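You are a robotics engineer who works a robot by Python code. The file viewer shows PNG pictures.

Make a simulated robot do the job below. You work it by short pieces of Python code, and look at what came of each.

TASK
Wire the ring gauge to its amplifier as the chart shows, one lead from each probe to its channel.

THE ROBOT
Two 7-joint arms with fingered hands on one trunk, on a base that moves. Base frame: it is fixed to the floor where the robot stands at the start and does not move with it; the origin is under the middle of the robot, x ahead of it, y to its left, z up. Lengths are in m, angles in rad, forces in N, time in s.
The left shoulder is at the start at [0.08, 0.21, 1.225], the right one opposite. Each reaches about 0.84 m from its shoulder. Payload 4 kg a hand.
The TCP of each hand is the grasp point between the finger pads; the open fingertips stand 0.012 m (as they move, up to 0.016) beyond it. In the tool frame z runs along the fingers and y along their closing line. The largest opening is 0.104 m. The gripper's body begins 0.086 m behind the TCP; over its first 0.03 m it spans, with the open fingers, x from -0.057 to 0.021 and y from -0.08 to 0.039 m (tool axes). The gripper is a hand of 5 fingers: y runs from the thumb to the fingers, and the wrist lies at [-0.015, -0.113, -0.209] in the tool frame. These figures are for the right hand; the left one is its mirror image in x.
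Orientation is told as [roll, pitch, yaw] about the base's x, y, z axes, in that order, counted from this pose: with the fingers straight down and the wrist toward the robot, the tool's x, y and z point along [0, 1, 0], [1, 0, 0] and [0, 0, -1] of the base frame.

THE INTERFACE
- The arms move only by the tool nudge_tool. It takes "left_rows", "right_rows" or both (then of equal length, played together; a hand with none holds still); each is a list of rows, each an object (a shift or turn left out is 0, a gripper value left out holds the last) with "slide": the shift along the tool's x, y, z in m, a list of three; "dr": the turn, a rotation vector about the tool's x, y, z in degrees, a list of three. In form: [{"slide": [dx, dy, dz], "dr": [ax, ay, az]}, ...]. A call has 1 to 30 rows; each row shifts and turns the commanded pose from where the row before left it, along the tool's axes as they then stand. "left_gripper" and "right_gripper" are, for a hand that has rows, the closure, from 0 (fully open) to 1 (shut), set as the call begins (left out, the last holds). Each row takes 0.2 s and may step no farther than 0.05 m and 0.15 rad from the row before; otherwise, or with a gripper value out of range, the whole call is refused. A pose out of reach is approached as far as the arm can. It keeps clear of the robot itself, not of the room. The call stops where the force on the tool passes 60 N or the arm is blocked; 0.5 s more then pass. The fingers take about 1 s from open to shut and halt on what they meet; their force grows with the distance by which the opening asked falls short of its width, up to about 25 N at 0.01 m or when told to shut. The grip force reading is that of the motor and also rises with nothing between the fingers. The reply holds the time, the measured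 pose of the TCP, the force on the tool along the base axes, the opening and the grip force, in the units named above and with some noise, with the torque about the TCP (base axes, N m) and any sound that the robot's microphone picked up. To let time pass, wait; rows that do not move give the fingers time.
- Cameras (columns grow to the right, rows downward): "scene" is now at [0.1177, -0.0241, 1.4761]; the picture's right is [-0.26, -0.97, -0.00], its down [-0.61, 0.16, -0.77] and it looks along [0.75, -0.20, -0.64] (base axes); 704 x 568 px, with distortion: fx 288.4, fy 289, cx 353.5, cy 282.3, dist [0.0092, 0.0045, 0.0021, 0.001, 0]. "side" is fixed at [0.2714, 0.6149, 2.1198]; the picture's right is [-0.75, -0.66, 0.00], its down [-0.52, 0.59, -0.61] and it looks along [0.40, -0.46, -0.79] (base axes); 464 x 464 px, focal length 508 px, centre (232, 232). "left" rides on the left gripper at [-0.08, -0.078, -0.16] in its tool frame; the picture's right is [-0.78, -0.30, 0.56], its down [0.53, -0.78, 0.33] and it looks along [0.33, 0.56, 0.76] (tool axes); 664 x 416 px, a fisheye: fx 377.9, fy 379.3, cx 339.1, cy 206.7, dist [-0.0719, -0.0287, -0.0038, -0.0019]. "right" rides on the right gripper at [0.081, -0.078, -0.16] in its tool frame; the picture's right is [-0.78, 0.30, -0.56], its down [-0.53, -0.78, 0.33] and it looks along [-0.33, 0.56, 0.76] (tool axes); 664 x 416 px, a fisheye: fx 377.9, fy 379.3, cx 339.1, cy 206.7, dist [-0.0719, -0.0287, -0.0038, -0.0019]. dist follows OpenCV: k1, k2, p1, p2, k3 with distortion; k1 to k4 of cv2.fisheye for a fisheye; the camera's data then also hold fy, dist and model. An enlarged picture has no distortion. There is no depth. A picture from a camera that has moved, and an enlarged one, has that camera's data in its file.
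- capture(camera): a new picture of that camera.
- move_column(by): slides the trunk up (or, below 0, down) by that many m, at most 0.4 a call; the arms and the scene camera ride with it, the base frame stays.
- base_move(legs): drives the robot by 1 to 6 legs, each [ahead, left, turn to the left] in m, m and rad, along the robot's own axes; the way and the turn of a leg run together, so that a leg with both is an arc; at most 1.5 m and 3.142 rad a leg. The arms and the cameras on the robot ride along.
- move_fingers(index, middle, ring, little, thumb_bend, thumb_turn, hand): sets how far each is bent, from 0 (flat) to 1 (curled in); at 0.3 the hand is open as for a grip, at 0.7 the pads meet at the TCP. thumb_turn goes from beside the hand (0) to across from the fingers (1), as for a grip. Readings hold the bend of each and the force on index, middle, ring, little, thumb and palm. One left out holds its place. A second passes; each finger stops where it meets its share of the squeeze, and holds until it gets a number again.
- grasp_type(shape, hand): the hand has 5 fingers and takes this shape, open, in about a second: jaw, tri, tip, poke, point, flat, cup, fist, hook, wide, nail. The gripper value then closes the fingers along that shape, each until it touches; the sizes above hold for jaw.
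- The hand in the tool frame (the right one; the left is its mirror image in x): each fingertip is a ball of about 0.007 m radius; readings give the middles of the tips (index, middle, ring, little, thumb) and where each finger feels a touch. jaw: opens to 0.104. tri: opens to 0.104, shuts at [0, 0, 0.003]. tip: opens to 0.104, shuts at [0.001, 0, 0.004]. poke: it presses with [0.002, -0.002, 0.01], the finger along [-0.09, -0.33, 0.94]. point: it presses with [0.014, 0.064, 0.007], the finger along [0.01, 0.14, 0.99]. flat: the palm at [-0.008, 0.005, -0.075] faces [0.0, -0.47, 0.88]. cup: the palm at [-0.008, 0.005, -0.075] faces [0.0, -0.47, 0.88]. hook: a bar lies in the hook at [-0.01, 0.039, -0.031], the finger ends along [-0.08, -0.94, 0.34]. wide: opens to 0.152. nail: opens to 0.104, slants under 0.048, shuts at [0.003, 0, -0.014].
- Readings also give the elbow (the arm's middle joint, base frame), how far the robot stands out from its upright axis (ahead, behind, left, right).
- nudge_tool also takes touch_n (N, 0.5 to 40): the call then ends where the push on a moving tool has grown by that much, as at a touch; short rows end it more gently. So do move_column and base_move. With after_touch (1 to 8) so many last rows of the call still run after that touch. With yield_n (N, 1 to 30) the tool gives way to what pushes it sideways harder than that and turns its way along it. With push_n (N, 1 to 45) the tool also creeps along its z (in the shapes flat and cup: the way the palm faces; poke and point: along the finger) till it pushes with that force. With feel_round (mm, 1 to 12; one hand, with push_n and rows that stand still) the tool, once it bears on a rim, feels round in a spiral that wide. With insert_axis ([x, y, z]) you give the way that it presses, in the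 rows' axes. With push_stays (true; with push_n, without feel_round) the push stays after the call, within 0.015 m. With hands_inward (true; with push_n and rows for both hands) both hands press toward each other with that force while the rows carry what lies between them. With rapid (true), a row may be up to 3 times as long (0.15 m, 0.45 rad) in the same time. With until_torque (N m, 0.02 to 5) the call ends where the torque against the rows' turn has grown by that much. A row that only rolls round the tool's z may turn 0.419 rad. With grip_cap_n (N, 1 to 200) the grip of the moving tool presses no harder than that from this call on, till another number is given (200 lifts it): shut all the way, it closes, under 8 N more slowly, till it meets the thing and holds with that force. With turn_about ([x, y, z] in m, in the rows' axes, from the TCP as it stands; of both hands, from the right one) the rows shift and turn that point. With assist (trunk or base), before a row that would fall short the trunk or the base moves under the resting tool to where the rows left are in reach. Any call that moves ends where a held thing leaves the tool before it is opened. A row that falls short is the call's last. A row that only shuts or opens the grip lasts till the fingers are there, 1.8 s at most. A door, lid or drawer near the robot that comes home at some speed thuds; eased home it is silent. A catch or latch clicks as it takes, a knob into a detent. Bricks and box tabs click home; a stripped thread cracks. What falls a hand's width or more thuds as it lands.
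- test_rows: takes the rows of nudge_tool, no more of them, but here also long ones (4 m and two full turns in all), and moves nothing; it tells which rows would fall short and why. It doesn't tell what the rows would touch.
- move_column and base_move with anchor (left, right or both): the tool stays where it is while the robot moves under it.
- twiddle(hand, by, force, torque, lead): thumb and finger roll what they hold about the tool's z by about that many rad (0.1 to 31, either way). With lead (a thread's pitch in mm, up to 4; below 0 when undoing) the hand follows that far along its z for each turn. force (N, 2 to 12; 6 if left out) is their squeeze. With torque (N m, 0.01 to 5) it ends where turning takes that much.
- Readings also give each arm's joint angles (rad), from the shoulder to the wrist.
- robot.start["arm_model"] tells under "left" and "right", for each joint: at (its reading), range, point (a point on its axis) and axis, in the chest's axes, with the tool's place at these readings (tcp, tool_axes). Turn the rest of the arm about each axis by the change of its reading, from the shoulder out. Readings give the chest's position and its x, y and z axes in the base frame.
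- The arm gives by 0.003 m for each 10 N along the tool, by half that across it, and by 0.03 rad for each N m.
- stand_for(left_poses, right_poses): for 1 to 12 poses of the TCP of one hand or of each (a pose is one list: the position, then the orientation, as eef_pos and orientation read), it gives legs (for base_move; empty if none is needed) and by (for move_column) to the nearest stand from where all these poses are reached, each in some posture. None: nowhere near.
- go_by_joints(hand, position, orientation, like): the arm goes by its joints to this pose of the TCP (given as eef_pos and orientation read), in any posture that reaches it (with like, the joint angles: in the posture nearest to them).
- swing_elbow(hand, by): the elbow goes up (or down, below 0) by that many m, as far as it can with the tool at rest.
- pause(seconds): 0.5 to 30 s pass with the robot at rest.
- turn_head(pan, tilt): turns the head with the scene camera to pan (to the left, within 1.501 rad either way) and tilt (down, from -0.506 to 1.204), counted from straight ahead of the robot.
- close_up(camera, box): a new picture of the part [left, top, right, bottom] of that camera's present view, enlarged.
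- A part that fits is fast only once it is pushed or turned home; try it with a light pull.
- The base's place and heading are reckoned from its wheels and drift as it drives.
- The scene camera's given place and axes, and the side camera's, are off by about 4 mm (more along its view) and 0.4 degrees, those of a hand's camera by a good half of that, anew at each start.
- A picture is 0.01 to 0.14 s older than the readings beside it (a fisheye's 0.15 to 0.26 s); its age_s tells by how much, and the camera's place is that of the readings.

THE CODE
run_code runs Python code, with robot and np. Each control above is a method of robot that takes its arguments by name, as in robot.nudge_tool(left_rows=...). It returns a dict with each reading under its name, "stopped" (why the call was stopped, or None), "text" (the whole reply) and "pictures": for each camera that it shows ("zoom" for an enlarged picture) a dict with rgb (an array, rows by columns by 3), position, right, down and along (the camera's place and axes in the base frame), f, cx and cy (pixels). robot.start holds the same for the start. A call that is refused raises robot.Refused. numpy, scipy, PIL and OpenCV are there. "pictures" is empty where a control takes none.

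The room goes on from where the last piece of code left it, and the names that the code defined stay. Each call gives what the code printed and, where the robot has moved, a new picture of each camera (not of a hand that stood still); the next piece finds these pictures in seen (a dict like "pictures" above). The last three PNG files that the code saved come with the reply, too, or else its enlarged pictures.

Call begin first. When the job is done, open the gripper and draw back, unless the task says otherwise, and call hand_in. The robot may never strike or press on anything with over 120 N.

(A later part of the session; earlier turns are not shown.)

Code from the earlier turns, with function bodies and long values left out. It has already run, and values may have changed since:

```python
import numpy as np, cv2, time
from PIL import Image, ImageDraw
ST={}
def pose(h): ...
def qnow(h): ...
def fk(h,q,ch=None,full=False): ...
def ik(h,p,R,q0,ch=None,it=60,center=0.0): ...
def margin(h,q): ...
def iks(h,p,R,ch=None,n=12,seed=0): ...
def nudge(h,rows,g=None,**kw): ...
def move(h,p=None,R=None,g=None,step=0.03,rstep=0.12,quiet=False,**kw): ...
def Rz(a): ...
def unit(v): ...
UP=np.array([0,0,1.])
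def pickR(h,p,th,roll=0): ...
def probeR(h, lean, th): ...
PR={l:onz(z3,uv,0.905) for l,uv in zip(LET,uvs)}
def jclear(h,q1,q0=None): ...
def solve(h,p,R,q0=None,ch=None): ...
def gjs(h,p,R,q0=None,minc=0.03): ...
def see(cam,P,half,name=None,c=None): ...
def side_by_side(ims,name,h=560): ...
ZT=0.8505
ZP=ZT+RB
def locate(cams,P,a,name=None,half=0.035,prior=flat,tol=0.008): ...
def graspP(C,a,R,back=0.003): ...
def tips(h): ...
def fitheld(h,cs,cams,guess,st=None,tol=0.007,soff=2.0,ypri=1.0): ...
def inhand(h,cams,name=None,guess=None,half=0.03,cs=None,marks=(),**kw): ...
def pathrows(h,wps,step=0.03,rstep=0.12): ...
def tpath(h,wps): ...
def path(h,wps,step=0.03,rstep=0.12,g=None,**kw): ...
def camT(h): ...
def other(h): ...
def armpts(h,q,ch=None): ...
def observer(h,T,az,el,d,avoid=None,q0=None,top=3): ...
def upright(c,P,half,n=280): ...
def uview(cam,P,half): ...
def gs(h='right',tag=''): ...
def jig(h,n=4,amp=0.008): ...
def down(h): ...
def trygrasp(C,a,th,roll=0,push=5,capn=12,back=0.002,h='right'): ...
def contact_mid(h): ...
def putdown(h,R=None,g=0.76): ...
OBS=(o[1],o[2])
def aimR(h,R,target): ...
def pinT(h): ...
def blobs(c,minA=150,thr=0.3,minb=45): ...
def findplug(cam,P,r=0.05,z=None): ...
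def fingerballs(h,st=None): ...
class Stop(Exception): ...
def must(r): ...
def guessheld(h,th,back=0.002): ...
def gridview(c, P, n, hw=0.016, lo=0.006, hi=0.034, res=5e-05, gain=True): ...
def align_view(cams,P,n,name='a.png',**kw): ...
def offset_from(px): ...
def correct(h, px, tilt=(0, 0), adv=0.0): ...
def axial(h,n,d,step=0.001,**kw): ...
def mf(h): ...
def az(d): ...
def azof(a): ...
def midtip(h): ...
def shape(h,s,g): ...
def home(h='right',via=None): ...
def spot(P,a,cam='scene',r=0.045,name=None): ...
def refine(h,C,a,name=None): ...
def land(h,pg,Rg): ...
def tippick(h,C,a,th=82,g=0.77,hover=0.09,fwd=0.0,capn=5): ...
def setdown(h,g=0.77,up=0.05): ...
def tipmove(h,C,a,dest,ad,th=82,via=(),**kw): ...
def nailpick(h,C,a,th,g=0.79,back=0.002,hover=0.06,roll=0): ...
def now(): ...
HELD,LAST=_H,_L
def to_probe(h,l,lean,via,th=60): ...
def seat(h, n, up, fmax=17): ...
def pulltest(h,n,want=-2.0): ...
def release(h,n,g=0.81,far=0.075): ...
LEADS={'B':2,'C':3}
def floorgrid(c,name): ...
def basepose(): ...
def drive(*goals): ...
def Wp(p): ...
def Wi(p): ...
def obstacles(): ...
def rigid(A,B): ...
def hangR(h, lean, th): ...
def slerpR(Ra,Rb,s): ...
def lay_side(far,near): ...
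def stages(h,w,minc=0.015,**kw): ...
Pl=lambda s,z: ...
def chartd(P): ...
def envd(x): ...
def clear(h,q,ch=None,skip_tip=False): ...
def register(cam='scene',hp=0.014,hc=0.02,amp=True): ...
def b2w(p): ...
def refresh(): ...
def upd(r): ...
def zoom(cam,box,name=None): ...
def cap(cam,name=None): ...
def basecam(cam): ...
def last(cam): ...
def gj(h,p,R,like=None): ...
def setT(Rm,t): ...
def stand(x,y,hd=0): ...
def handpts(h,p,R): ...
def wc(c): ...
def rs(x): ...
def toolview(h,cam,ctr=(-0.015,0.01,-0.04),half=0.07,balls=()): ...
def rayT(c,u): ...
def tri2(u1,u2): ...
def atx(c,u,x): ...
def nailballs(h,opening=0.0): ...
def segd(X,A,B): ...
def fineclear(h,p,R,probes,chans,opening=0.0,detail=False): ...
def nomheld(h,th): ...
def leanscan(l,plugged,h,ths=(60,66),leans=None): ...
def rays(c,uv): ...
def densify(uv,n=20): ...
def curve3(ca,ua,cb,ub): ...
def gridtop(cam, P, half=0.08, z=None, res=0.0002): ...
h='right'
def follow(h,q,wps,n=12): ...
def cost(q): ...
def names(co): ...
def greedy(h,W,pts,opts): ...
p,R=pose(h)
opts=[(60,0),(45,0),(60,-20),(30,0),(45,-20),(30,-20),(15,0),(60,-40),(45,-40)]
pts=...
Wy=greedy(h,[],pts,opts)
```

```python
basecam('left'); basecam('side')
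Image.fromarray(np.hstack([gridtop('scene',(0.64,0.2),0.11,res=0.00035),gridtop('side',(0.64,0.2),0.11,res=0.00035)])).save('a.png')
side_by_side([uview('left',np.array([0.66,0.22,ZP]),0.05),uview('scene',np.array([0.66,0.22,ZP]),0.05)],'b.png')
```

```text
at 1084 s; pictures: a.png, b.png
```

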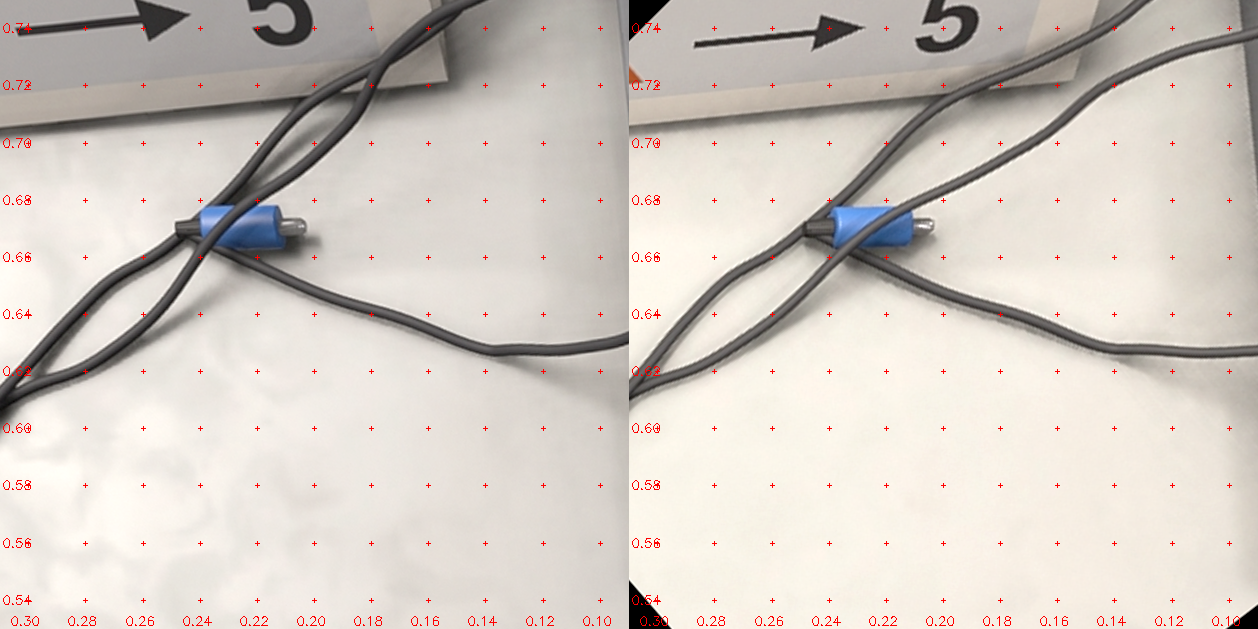

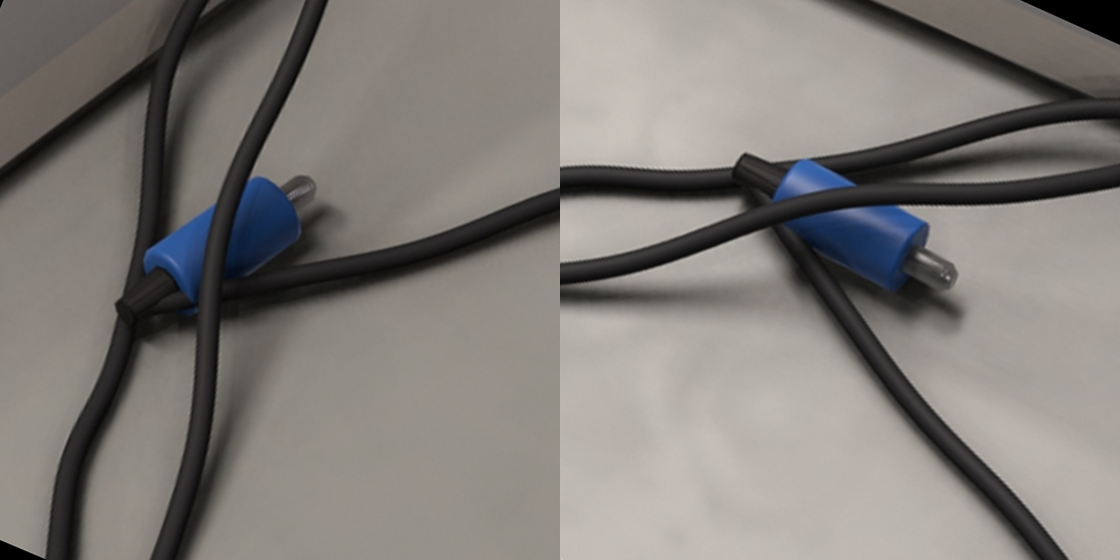

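```python
Rp=aimR(h,probeR(h,195,60),-UP)
Wy=[(np.array([0.97,-0.28,1.28]),pickR(h,az(90),60)),(np.array([0.86,-0.27,1.21]),pickR(h,az(110),60)),(np.array([0.77,-0.26,1.12]),pickR(h,az(140),60)),(np.array([0.70,-0.21,1.02]),slerpR(pickR(h,az(140),60),Rp,0.6)),(np.array([0.68,-0.15,0.98]),Rp)]
stages(h,Wy,step=0.02,rstep=0.11); gs(h)
inhand(h,[h],'a.png',th0=62)
```

```text
right at [ 0.9694 -0.2806  1.281 ] err mm 1.3 F [ 0.55 -0.56 -0.6 ] gap 0.0073 q [ 0.69  1.54 -0.86  0.6   1.47 -1.29  0.07] stop: None
   clear (0.089, 'cab', 8)
right at [ 0.8595 -0.2695  1.2089] err mm 1.3 F [-0.59 -0.15 -0.9 ] gap 0.0073 q [ 0.92  1.27 -0.86  1.02  1.56 -1.47 -0.14] stop: None
   clear (0.075, 'cab', 8)
right at [ 0.7693 -0.26    1.1207] err mm 1.0 F [-0.26  0.68  0.  ] gap 0.0073 q [ 0.96  1.11 -0.93  1.01  1.64 -1.72 -0.65] stop: None
   clear (0.097, 'cab', 8)
right at [ 0.7014 -0.2109  1.0216] err mm 2.3 F [-0.28 -0.22  0.1 ] gap 0.0073 q [ 1.56  0.43 -1.22  1.73  1.28 -1.46 -1.64] stop: None
   clear (0.123, 'amp', 2)
right at [ 0.6798 -0.1498  0.9791] err mm 0.9 F [0.05 0.61 0.2 ] gap 0.0078 q [ 1.49 -0.25 -0.72  1.76  1.   -1.66 -2.84] stop: None
   clear (0.097, 'ring', 0)
 gap 0.0078 f [6.6, 0.0, 0.0, 0.0, 6.5, 0.1] tips [ 0.0027  0.0101 -0.0144] [ 0.0033 -0.0148 -0.0154] touch [[0.0031, 0.0056, -0.0141], None, None, None, [0.0032, -0.0078, -0.0153]] 
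in hand [ 0.0036 -0.0016 -0.0125] [0.8832 0.0125 0.4688] theta 62.0 [(98, 0.6)] offs mm [array([0., 0., 0.])]
at 1095 s; pictures: scene, right, side, a.png
```

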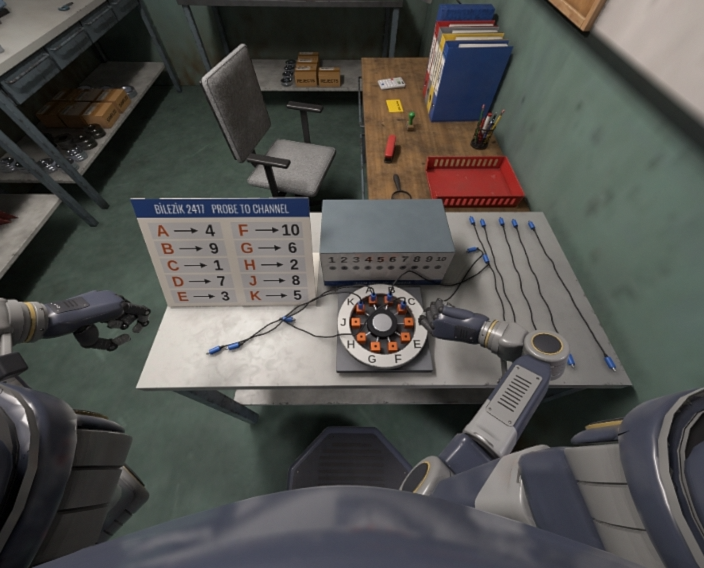

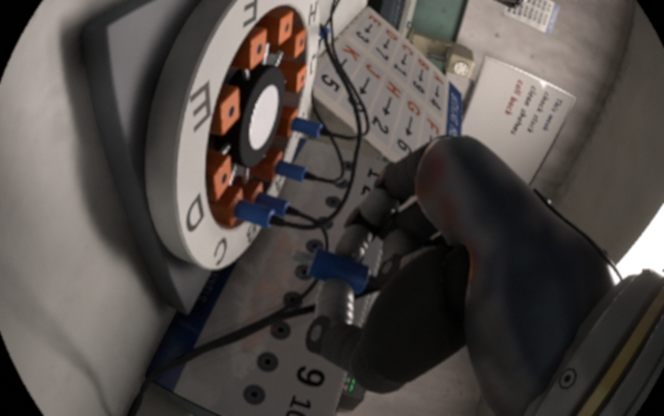

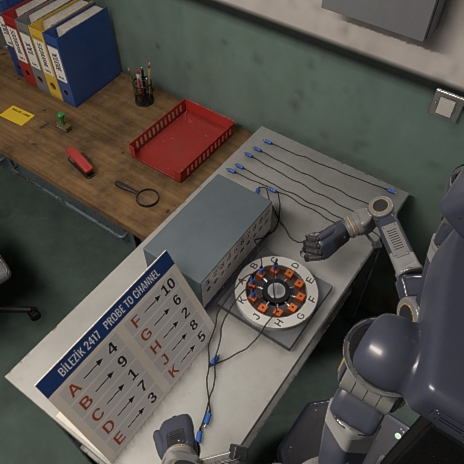

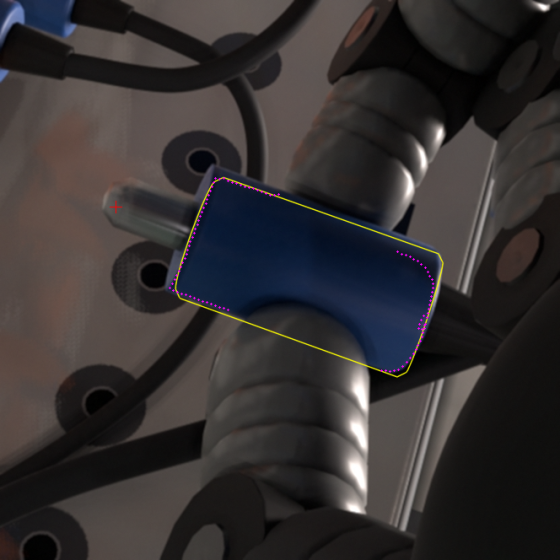

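```python
hl='left'
qs=iks(hl,OBS[0]+np.array([-0.04,0.08,0.03]),OBS[1],n=12)
for q in qs: print(np.round(q,2),round(margin(hl,q),2),jclear(hl,q))
```

```text
[ 1.24  1.16 -1.93  1.51 -0.36  1.26  0.4 ] 0.63 (0.042, 'chart', 0)
[ 1.32  0.8  -1.57  1.51 -0.82  1.47  0.71] 0.54 (0.077, 'chart', 0)
[ 1.26  0.56 -1.27  1.51  2.06 -1.67 -2.29] 0.34 (0.148, 'chart', 9)
[-1.83 -0.76  1.61  1.51 -0.87  1.5   0.73] 0.04 (0.012, 'chart', 0)
at 1095 s; pictures: none, as the robot has not moved
```

```python
QOBS=np.array([1.26,0.56,-1.27,1.51,2.06,-1.67,-2.29])
def left_obs():
    must(gjs('left',OBS[0]+np.array([-0.04,0.08,0.03]),OBS[1],QOBS)); must(path('left',[(OBS[0],OBS[1])],step=0.03))
left_obs()
Ct,at=HELD[h]; t_=np.radians(67); at2=unit([np.sin(t_),at[1],np.cos(t_)]); HELD[h]=(Ct,at2)
Rp=aimR(h,probeR(h,195,67),-UP); ph=PR['D']-Rp@pinT(h)
print(fineclear(h,ph-UP*0.01,Rp,list('ABCK'),[],0.008,detail=True))
must(path(h,[(ph+UP*0.03,Rp)],step=0.02)); must(move(h,ph+UP*0.006,Rp,step=0.008,touch_n=3))
align_view(['right','left'],PR['D'],UP)
```

```text
plan [ 1.27  0.57 -1.29  1.51  2.07 -1.66 -2.3 ] e 0.0000 clear (0.148, 'chart', 9)
left gj [0.625  0.1548 1.1056] q [ 1.31  0.69 -1.44  1.52  2.19 -1.57 -2.36] elbow [0.317 0.412 1.13 ] stop None
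left at [0.6654 0.0756 1.0747] err mm 1.5 F [-0.44  0.46 -0.4 ] gap 0.008 q [ 1.01  0.63 -1.39  1.4   2.14 -1.38 -2.42] stop: None
[(0.0032, 'ring', 0), (0.0208, 'table', 5), (0.0323, 'C', 0), (0.0624, 'B', 0)]
right at [ 0.6888 -0.1002  0.9446] err mm 2.3 F [-0.03  0.4  -0.8 ] gap 0.0078 q [ 0.8  -0.26 -0.3   1.64  1.2  -1.31 -3.01] stop: None
right at [ 0.6872 -0.0993  0.9238] err mm 2.4 deg 0.4 F [ 0.24 -0.48 -0.2 ] stop: None
panel width 641 20 px/mm; e [array([ 0.6327, -0.7744,  0.    ]), array([-0.9742, -0.2257,  0.    ])]
at 1104 s; pictures: scene, right, left, side, a.png
```

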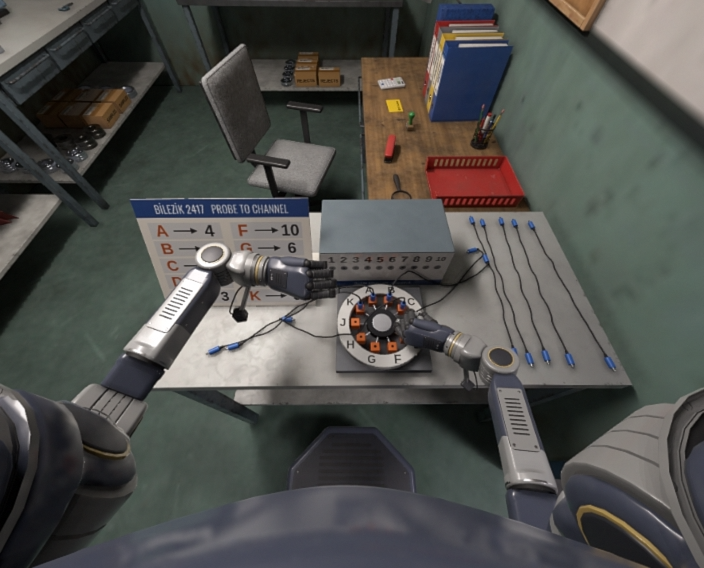

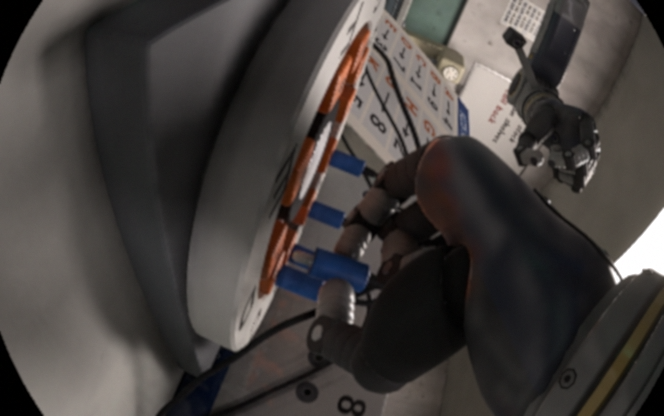

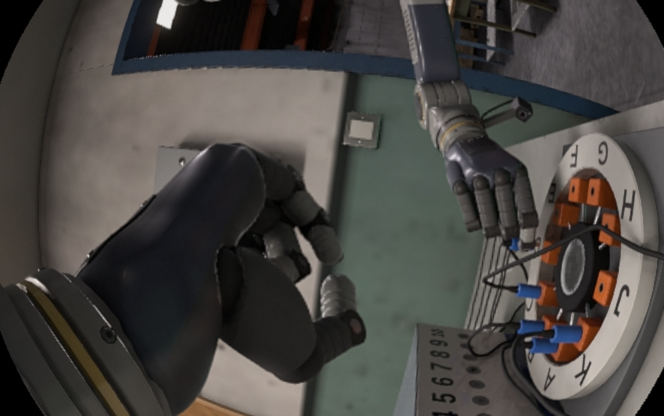

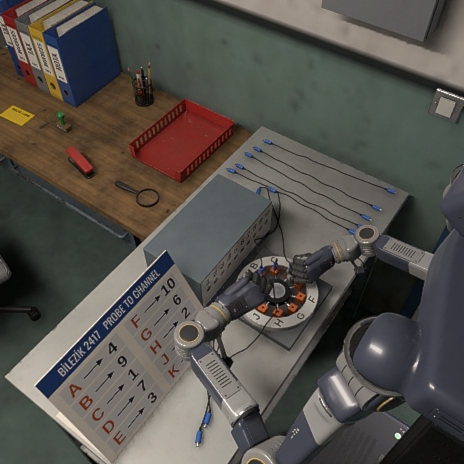

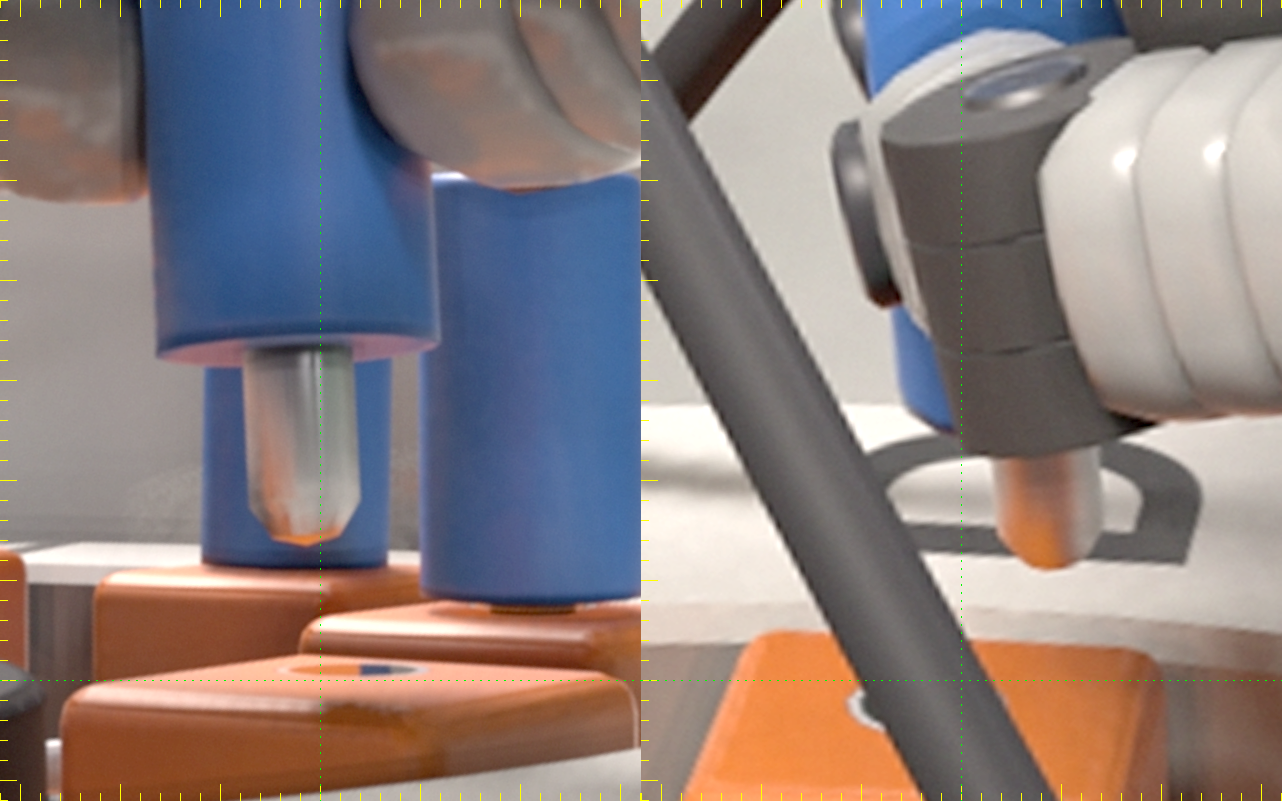

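```python
correct(h,[-47,127],(2.8,4.5),0.003)
p,R=pose(h); print(qnow(h),fineclear(h,p-UP*0.0125,R,list('ABCK'),[],0.008,detail=True))
align_view(['right','left'],PR['D'],UP)
```

```text
offset mm [-6.07 -1.93  0.  ] tilt [-3.2 -6.2  0. ]
right at [ 0.6898 -0.0998  0.9249] err mm 3.8 deg 6.6 F [ 0.56 -0.66 -0.4 ] stop: None
[-0.515 -0.314  0.625  1.555  1.56  -0.958 -3.005] [(0.0097, 'ring', 0), (0.0258, 'table', 5), (0.0302, 'C', 0), (0.06, 'B', 0)]
panel width 641 20 px/mm; e [array([ 0.633 , -0.7741,  0.    ]), array([-0.9742, -0.2255,  0.    ])]
at 1105 s; pictures: scene, side, a.png
```

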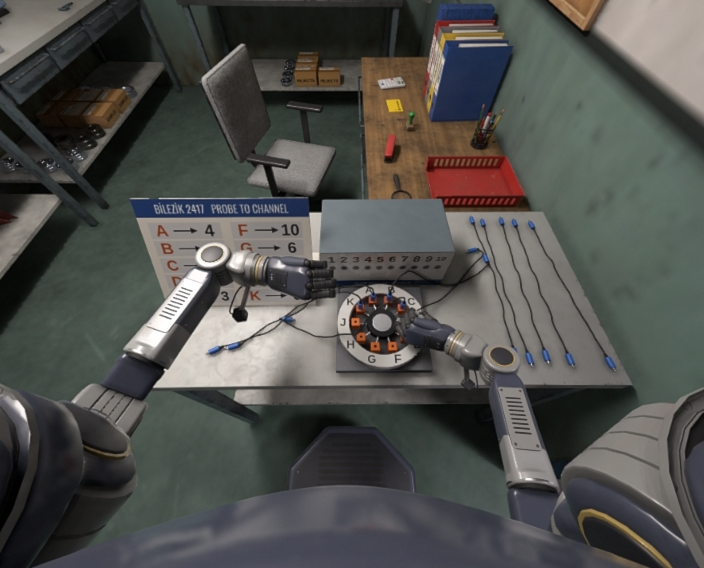

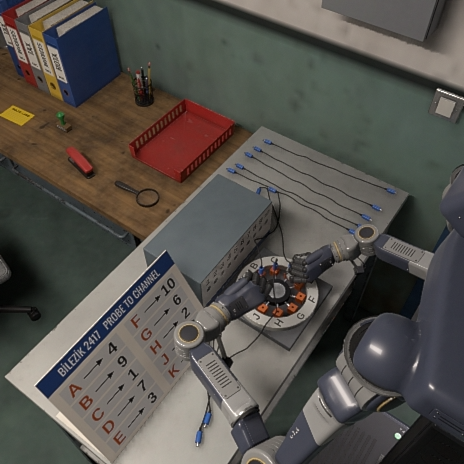

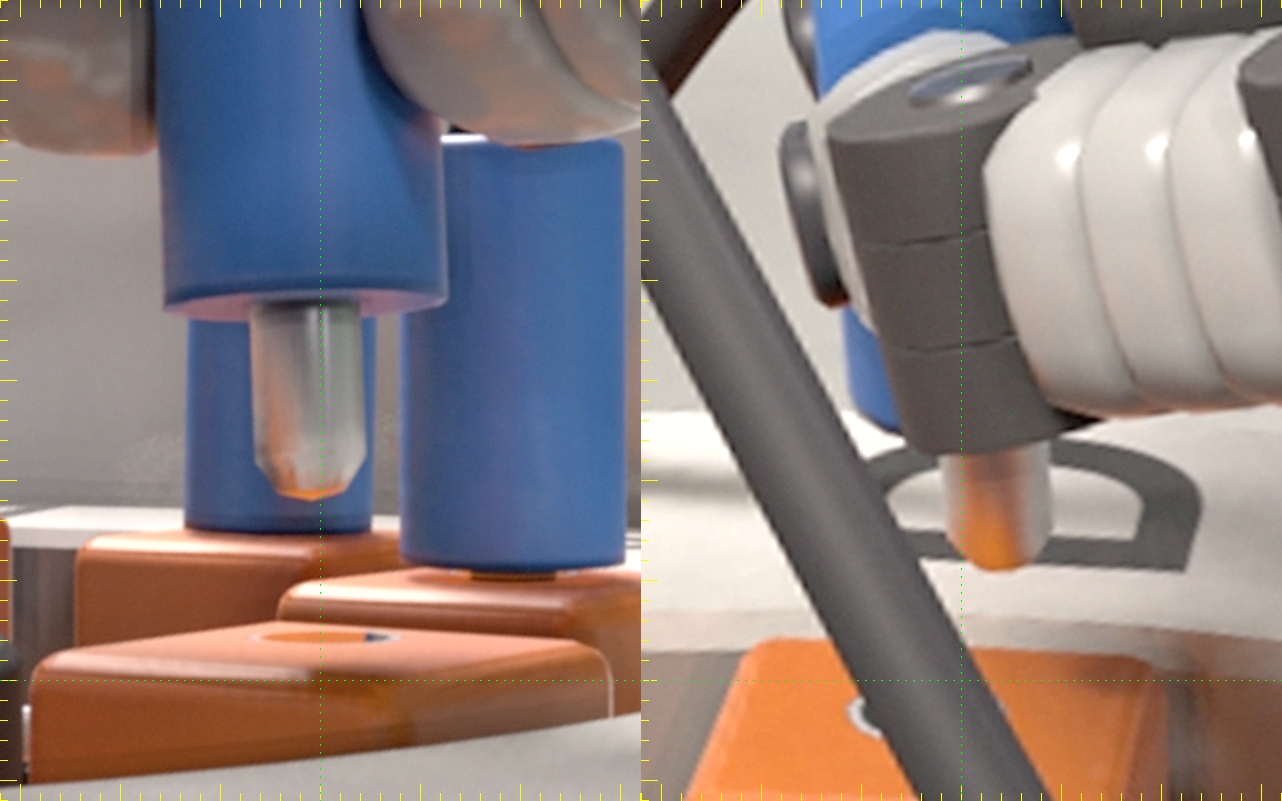

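```python
p,R=pose(h); move(h,p+UP*0.05,R,step=0.01); p,R=pose(h); print(qnow(h),ST['right_elbow'])
Rp=aimR(h,probeR(h,195,72),-UP); ph=PR['D']-Rp@pinT(h); print(HELD[h])
for q in iks(h,ph,Rp,n=30): print(np.round(q,2),round(margin(h,q),2),'elbow',np.round(fk(h,q,None,True)[2][3],2),clear(h,q,skip_tip=True))
```

```text
right at [ 0.6891 -0.1006  0.9763] err mm 1.8 deg 0.0 F [ 0.53 -0.36  0.1 ] stop: None
[-0.517 -0.342  0.648  1.738  1.468 -0.988 -2.81 ] [ 0.237 -0.25   1.084]
(array([ 0.0031,  0.0006, -0.0108]), array([ 0.9458, -0.0849,  0.3136]))
[-0.03 -0.22  0.35  1.42 -1.56  1.17 -0.04] 0.84 elbow [ 0.25 -0.2   1.07] (0.006, 'table', 4)
[-0.67 -0.33  0.74  1.42 -1.31  0.97 -0.07] 0.82 elbow [ 0.25 -0.26  1.08] (0.006, 'table', 4)
[ 0.53 -0.2  -0.05  1.42 -1.7   1.29 -0.05] 0.72 elbow [ 0.26 -0.16  1.07] (0.006, 'table', 4)
[-1.05 -0.49  0.84  1.42 -0.98  0.77 -0.19] 0.66 elbow [ 0.26 -0.33  1.1 ] (0.006, 'table', 4)
[ 1.53  0.84 -2.43  1.42  0.18  0.57 -0.91] 0.14 elbow [ 0.35 -0.43  1.17] (0.006, 'table', 4)
[-1.75 -0.93  0.64  1.42 -2.61 -0.62  2.  ] 0.11 elbow [ 0.39 -0.44  1.19] (0.006, 'table', 4)
[-1.08 -0.5   0.84  1.42  2.2  -0.75  2.94] 0.06 elbow [ 0.26 -0.33  1.11] (0.006, 'table', 4)
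[ 1.75 -0.39 -0.8   1.42  1.02 -1.64  2.97] 0.03 elbow [ 0.33 -0.07  1.09] (0.006, 'table', 4)
[-0.42  0.96  2.54  1.42 -0.17 -1.98  2.24] 0.03 elbow [ 0.56 -0.06  1.2 ] (0.006, 'table', 4)
[-1.81  0.27  2.54  1.42 -1.91  1.48 -0.09] 0.03 elbow [ 0.29 -0.11  1.08] (0.006, 'table', 4)
at 1107 s; pictures: scene, right, side
```

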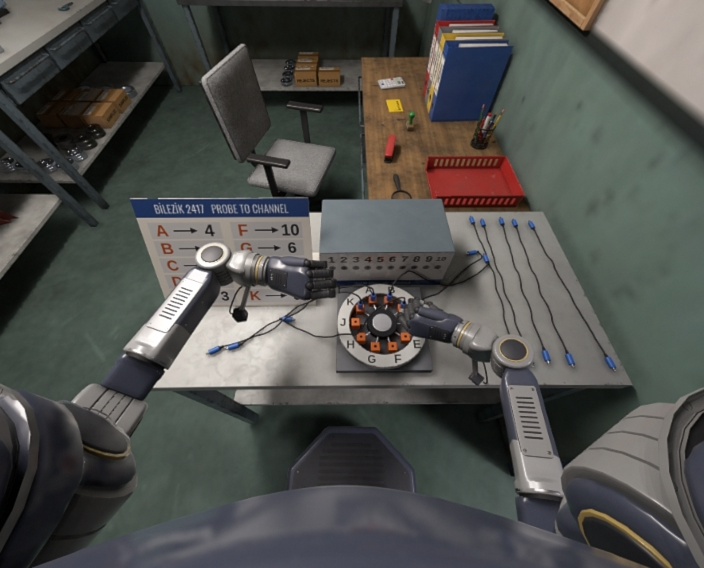

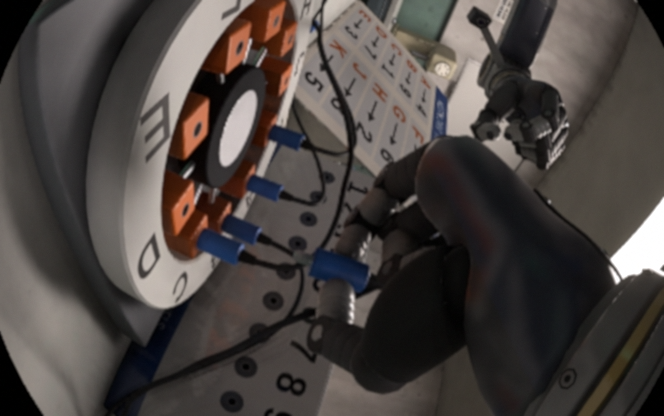

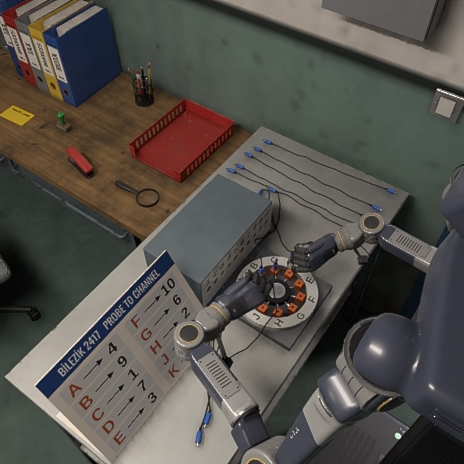

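```python
def sweep(h,qa,qb):
    ps=np.array([fk(h,qa+(qb-qa)*t)[0] for t in np.linspace(0,1,9)]); oth=armpts(other(h),qnow(other(h)))
    d=min(np.linalg.norm(x-y)-r-s for t in np.linspace(0,1,9) for x,r in armpts(h,qa+(qb-qa)*t) for y,s in oth)
    return ps,jclear(h,qb,qa),round(d,3)
def flipq(q): 
    q=q.copy(); q[4]-=np.pi*np.sign(q[4]); q[5]*=-1; q[6]-=np.pi*np.sign(q[6]); return q
p,R=pose(h); Rp=aimR(h,probeR(h,188,72),-UP)
for P_,R_ in [(np.array([0.68,-0.2,1.04]),R),(np.array([0.70,-0.24,1.04]),probeR(h,175,62))]:
    qa,e=ik(h,P_,R_,qnow(h)); qb,e2=solve(h,P_,R_,flipq(qa)); ps,c,d=sweep(h,qa,qb); print(np.round(qa,2),np.round(qb,2),e,e2,c,d); print(np.round(ps,2))
```

```text
[-0.56 -0.2   1.18  1.8   1.43 -1.51 -2.71] [-0.87 -0.48  1.24  1.81 -1.48  1.22  0.44] 1.4083876569213733e-05 3.559633290592708e-07 (0.114, 'table', 0) 0.24
[[ 0.68 -0.2   1.04]
 [ 0.7  -0.3   0.98]
 [ 0.71 -0.39  0.98]
 [ 0.71 -0.47  1.03]
 [ 0.73 -0.48  1.11]
 [ 0.75 -0.44  1.17]
 [ 0.76 -0.34  1.19]
 [ 0.74 -0.25  1.14]
 [ 0.68 -0.2   1.04]]
[-0.48 -0.31  1.01  1.92  1.31 -1.13 -2.42] [-0.62 -0.4   1.08  1.92 -1.77  1.03  0.75] 9.799476963160326e-05 2.1244407412575416e-07 (0.122, 'amp', 0) 0.251
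[[ 0.7  -0.24  1.04]
 [ 0.71 -0.33  1.02]
 [ 0.71 -0.41  1.04]
 [ 0.71 -0.45  1.09]
 [ 0.72 -0.45  1.16]
 [ 0.74 -0.4   1.2 ]
 [ 0.75 -0.33  1.19]
 [ 0.74 -0.26  1.13]
 [ 0.7  -0.24  1.04]]
at 1107 s; pictures: none, as the robot has not moved
```

```python
P_,R_=np.array([0.71,-0.24,1.03]),probeR(h,175,62)
must(path(h,[(P_,R_)],step=0.025)); qb,e=solve(h,P_,R_,flipq(qnow(h))); print(sweep(h,qnow(h),qb)[1:])
must(gj(h,P_,R_,qb)); gs(h)
ph=PR['D']-Rp@pinT(h)
must(path(h,[(ph+np.array([0,-0.03,0.06]),Rp),(ph+UP*0.025,Rp)],step=0.02)); must(move(h,ph+UP*0.005,Rp,step=0.008,touch_n=3))
print(fineclear(h,pose(h)[0]-UP*0.0145,pose(h)[1],list('ABCK'),[],0.008,detail=True))
align_view(['right','left'],PR['D'],UP)
```

```text
right at [ 0.7087 -0.239   1.0286] err mm 2.2 F [ 1.03 -0.31  0.2 ] gap 0.0073 q [-0.41 -0.27  0.96  1.89  1.29 -1.14 -2.45] stop: None
((0.11, 'amp', 0), np.float64(0.249))
Traceback (most recent call last):
  File "code177", line 3, in <module>
    must(gj(h,P_,R_,qb)); gs(h)
         ~~^^^^^^^^^^^^
Refused: it found no way there; nothing moved
at 1109 s; pictures: scene, right, side
```

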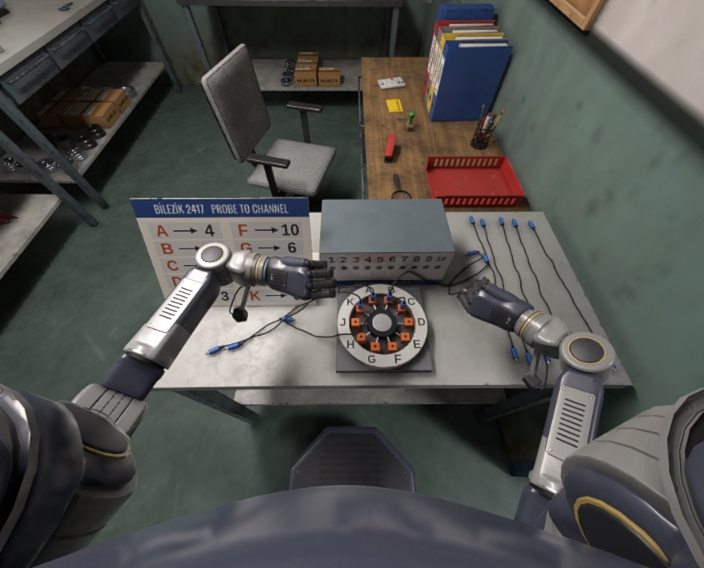

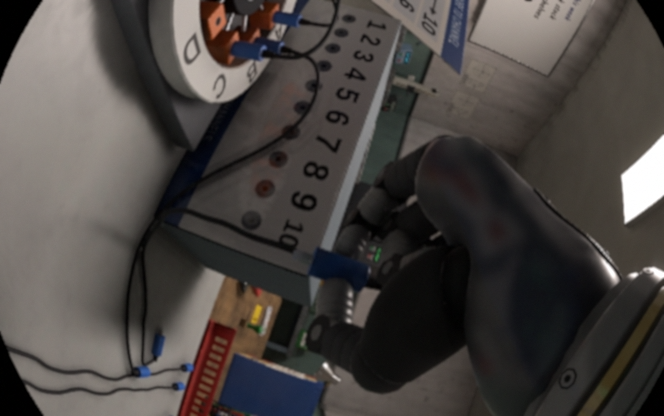

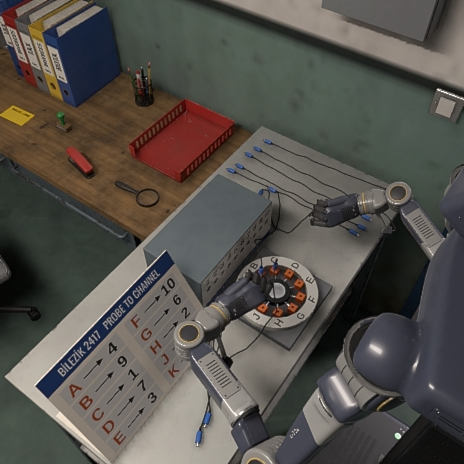

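```python
def gjseq(h,qb,n=3,minc=0.04):
    qa=qnow(h); ps,c,d=sweep(h,qa,qb); print('sweep',c,d)
    if c[0]<minc or d<0.04: raise Stop('sweep not clear')
    for t in np.linspace(0,1,n+1)[1:]:
        q=qa+(qb-qa)*t; P_,R_=fk(h,q); must(gj(h,P_,R_,q))
gjseq(h,qb); gs(h)
ph=PR['D']-Rp@pinT(h)
must(path(h,[(ph+np.array([0,-0.03,0.06]),Rp),(ph+UP*0.025,Rp)],step=0.02)); must(move(h,ph+UP*0.005,Rp,step=0.008,touch_n=3))
print(fineclear(h,pose(h)[0]-UP*0.0145,pose(h)[1],list('ABCK'),[],0.008,detail=True))
align_view(['right','left'],PR['D'],UP)
```

```text
sweep (0.11, 'amp', 0) 0.249
right gj [ 0.713  -0.4449  1.0563] q [-0.48 -0.32  0.98  1.9   0.25 -0.42 -1.37] elbow [ 0.24  -0.237  1.079] stop None
right gj [ 0.7496 -0.3834  1.1853] q [-0.55 -0.34  1.03  1.89 -0.75  0.31 -0.35] elbow [ 0.239 -0.245  1.083] stop None
right gj [ 0.7087 -0.2398  1.0291] q [-0.65 -0.39  1.08  1.88 -1.77  1.02  0.72] elbow [ 0.235 -0.263  1.09 ] stop None
 gap 0.0065 f [13.8, 0.1, 0.0, 0.0, 13.6, 0.1] tips [ 0.0039  0.0085 -0.0126] [ 0.0018 -0.0126 -0.0146] touch [[0.0036, 0.0064, -0.0142], None, None, None, [0.003, -0.0076, -0.015]] 
right at [ 0.6874 -0.1059  0.9426] err mm 1.2 F [-0.26  0.68  0.3 ] gap 0.0063 q [-0.48 -0.4   0.52  1.58 -1.31  0.79 -0.01] stop: None
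right at [ 0.6874 -0.1031  0.9242] err mm 2.7 deg 0.2 F [0.28 0.22 0.2 ] stop: None
[(0.002, 'table', 5), (0.0072, 'ring', 4), (0.0313, 'C', 0), (0.0596, 'B', 0)]
panel width 641 20 px/mm; e [array([ 0.5365, -0.8439,  0.    ]), array([-0.9743, -0.2252,  0.    ])]
at 1120 s; pictures: scene, right, side, a.png
```

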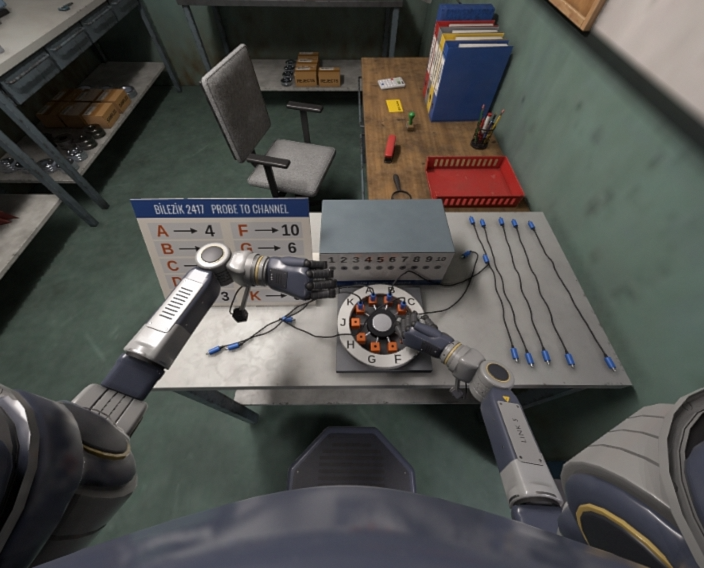

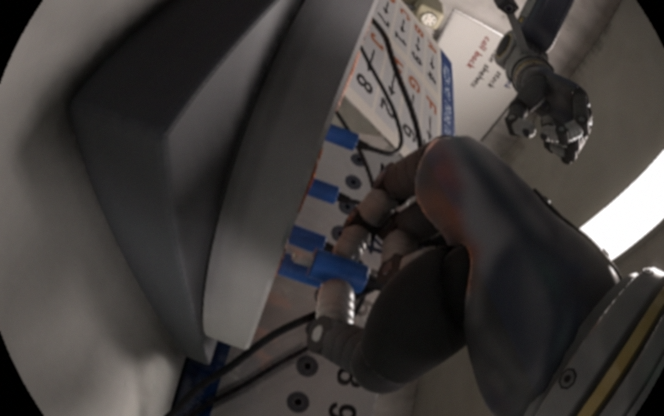

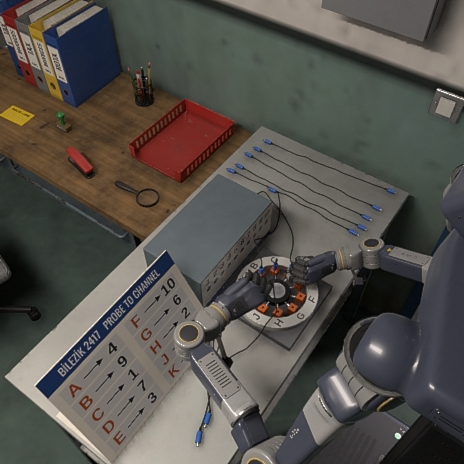

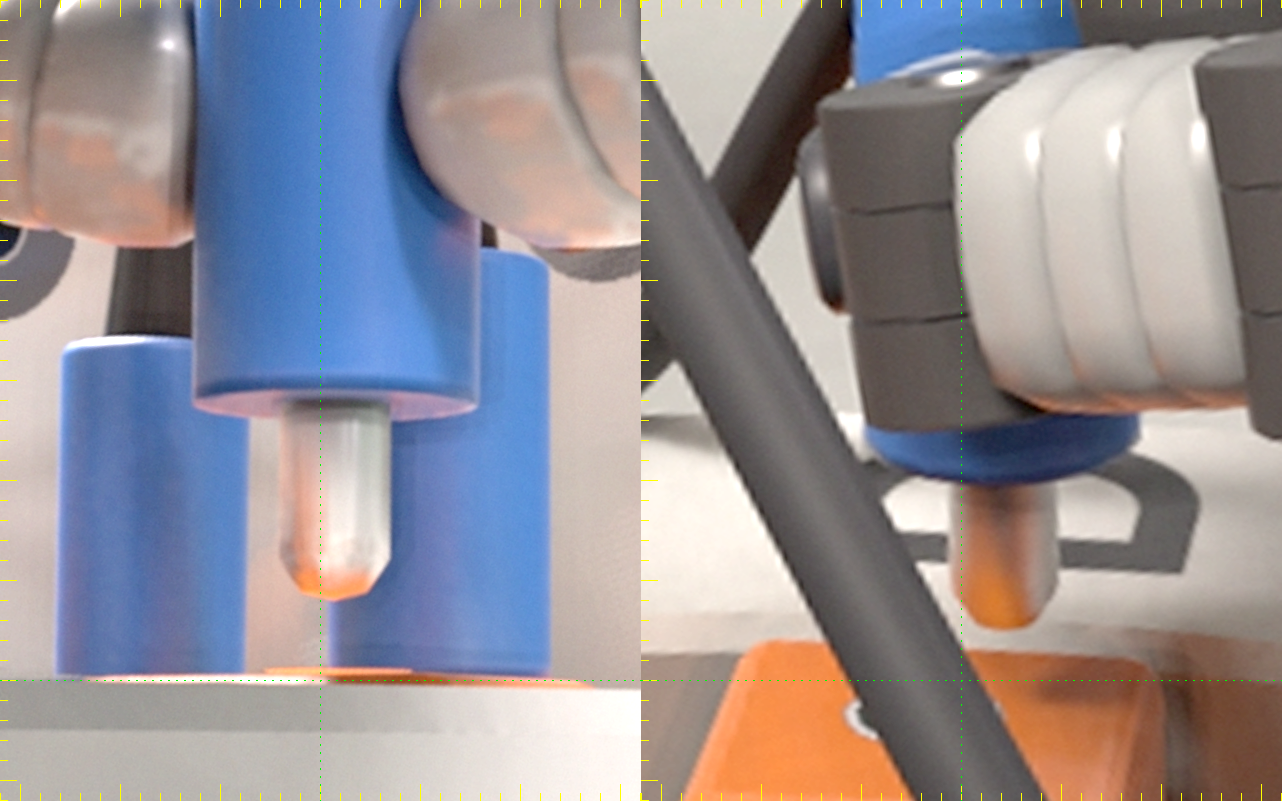

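```python
correct(h,[-3,81],(0.3,-1.5),0.001)
print(fineclear(h,pose(h)[0]-UP*0.012,pose(h)[1],list('ABCK'),[],0.008,detail=True))
align_view(['right','left'],PR['D'],UP)
```

```text
offset mm [-3.66 -2.15  0.  ] tilt [1.4 0.5 0. ]
right at [ 0.6923 -0.1025  0.9217] err mm 2.2 deg 0.3 F [-0.2  -0.02  0.3 ] stop: None
[(0.0077, 'table', 5), (0.0081, 'ring', 4), (0.0264, 'C', 0), (0.0547, 'B', 0)]
panel width 641 20 px/mm; e [array([ 0.5362, -0.8441,  0.    ]), array([-0.9743, -0.2252,  0.    ])]
at 1121 s; pictures: scene, right, side, a.png
```

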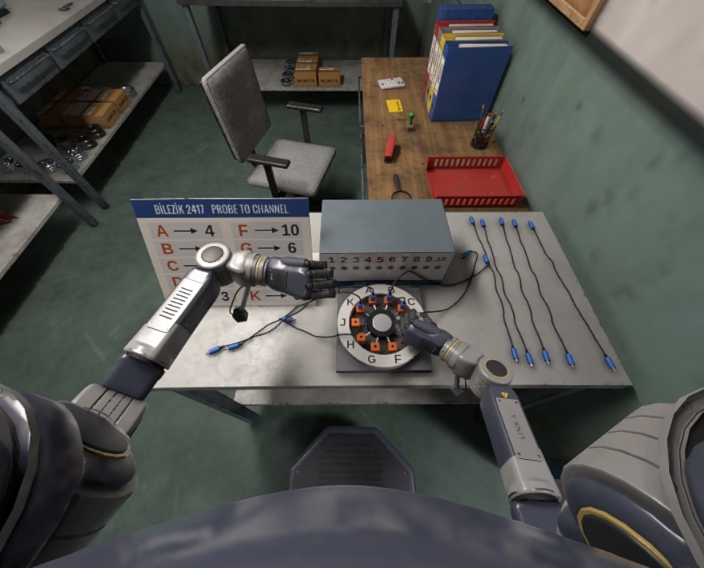

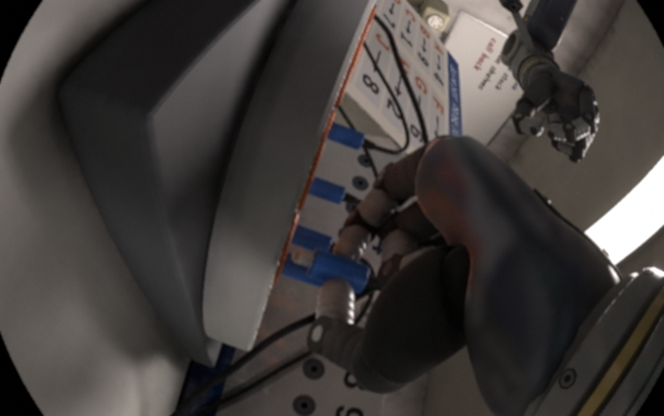

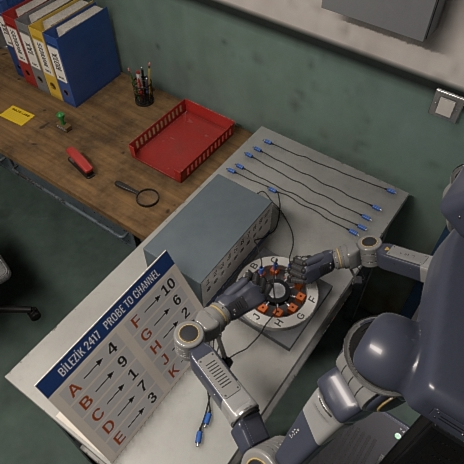

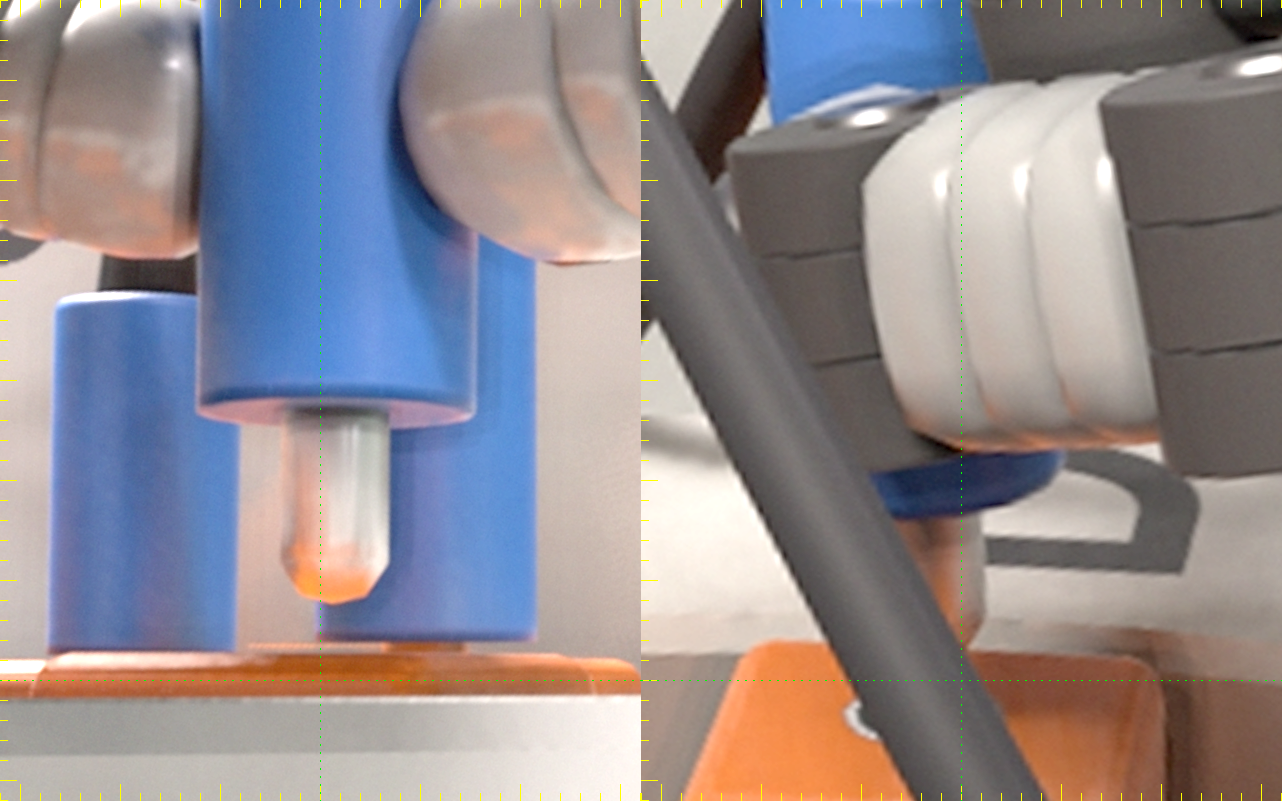

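```python
p,R=pose(h); nudge(h,[{'slide':[float(x) for x in R.T@(-offset_from([11,10]))]},{}])
if seat(h,UP,0.002):
    pulltest(h,UP); release(h,UP); LEADS['D']=1
    basecam('left'); Image.fromarray(uview('right',(PR['D']+PR['C'])/2+UP*0.012,0.04)).save('a.png')
```

```text
depth 2.9 push 2.1 side 0.3 grip [9.6, 0.1, 0.0, 0.0, 9.5, 0.1] 
  depth 4.3 push 1.0 side 0.4 grip [10.4, 0.1, 0.0, 0.0, 11.6, 0.0] 
  depth 5.3 push 3.0 side 0.8 grip [18.3, 0.0, 0.0, 0.0, 18.3, 0.0] 
  depth 5.8 push 4.3 side 0.6 grip [19.3, 0.0, 0.1, 0.1, 19.4, 0.1] 
  depth 5.5 push 6.5 side 0.4 grip [19.4, 0.0, 0.1, 0.0, 20.1, 0.0] 
  depth 6.0 push 8.5 side 0.7 grip [19.6, 0.1, 0.0, 0.0, 20.6, 0.0] 
  depth 6.9 push 11.3 side 1.1 grip [19.7, 0.1, 0.0, 0.0, 21.1, 0.0] 
  depth 7.2 push 14.9 side 1.4 grip [19.4, 0.0, 0.0, 0.0, 21.7, 0.0] 
  depth 9.0 push 17.4 side 0.6 grip [19.0, 0.0, 0.0, 0.1, 22.3, 0.1] 
snap False
at 1133 s; pictures: scene, right, side
```

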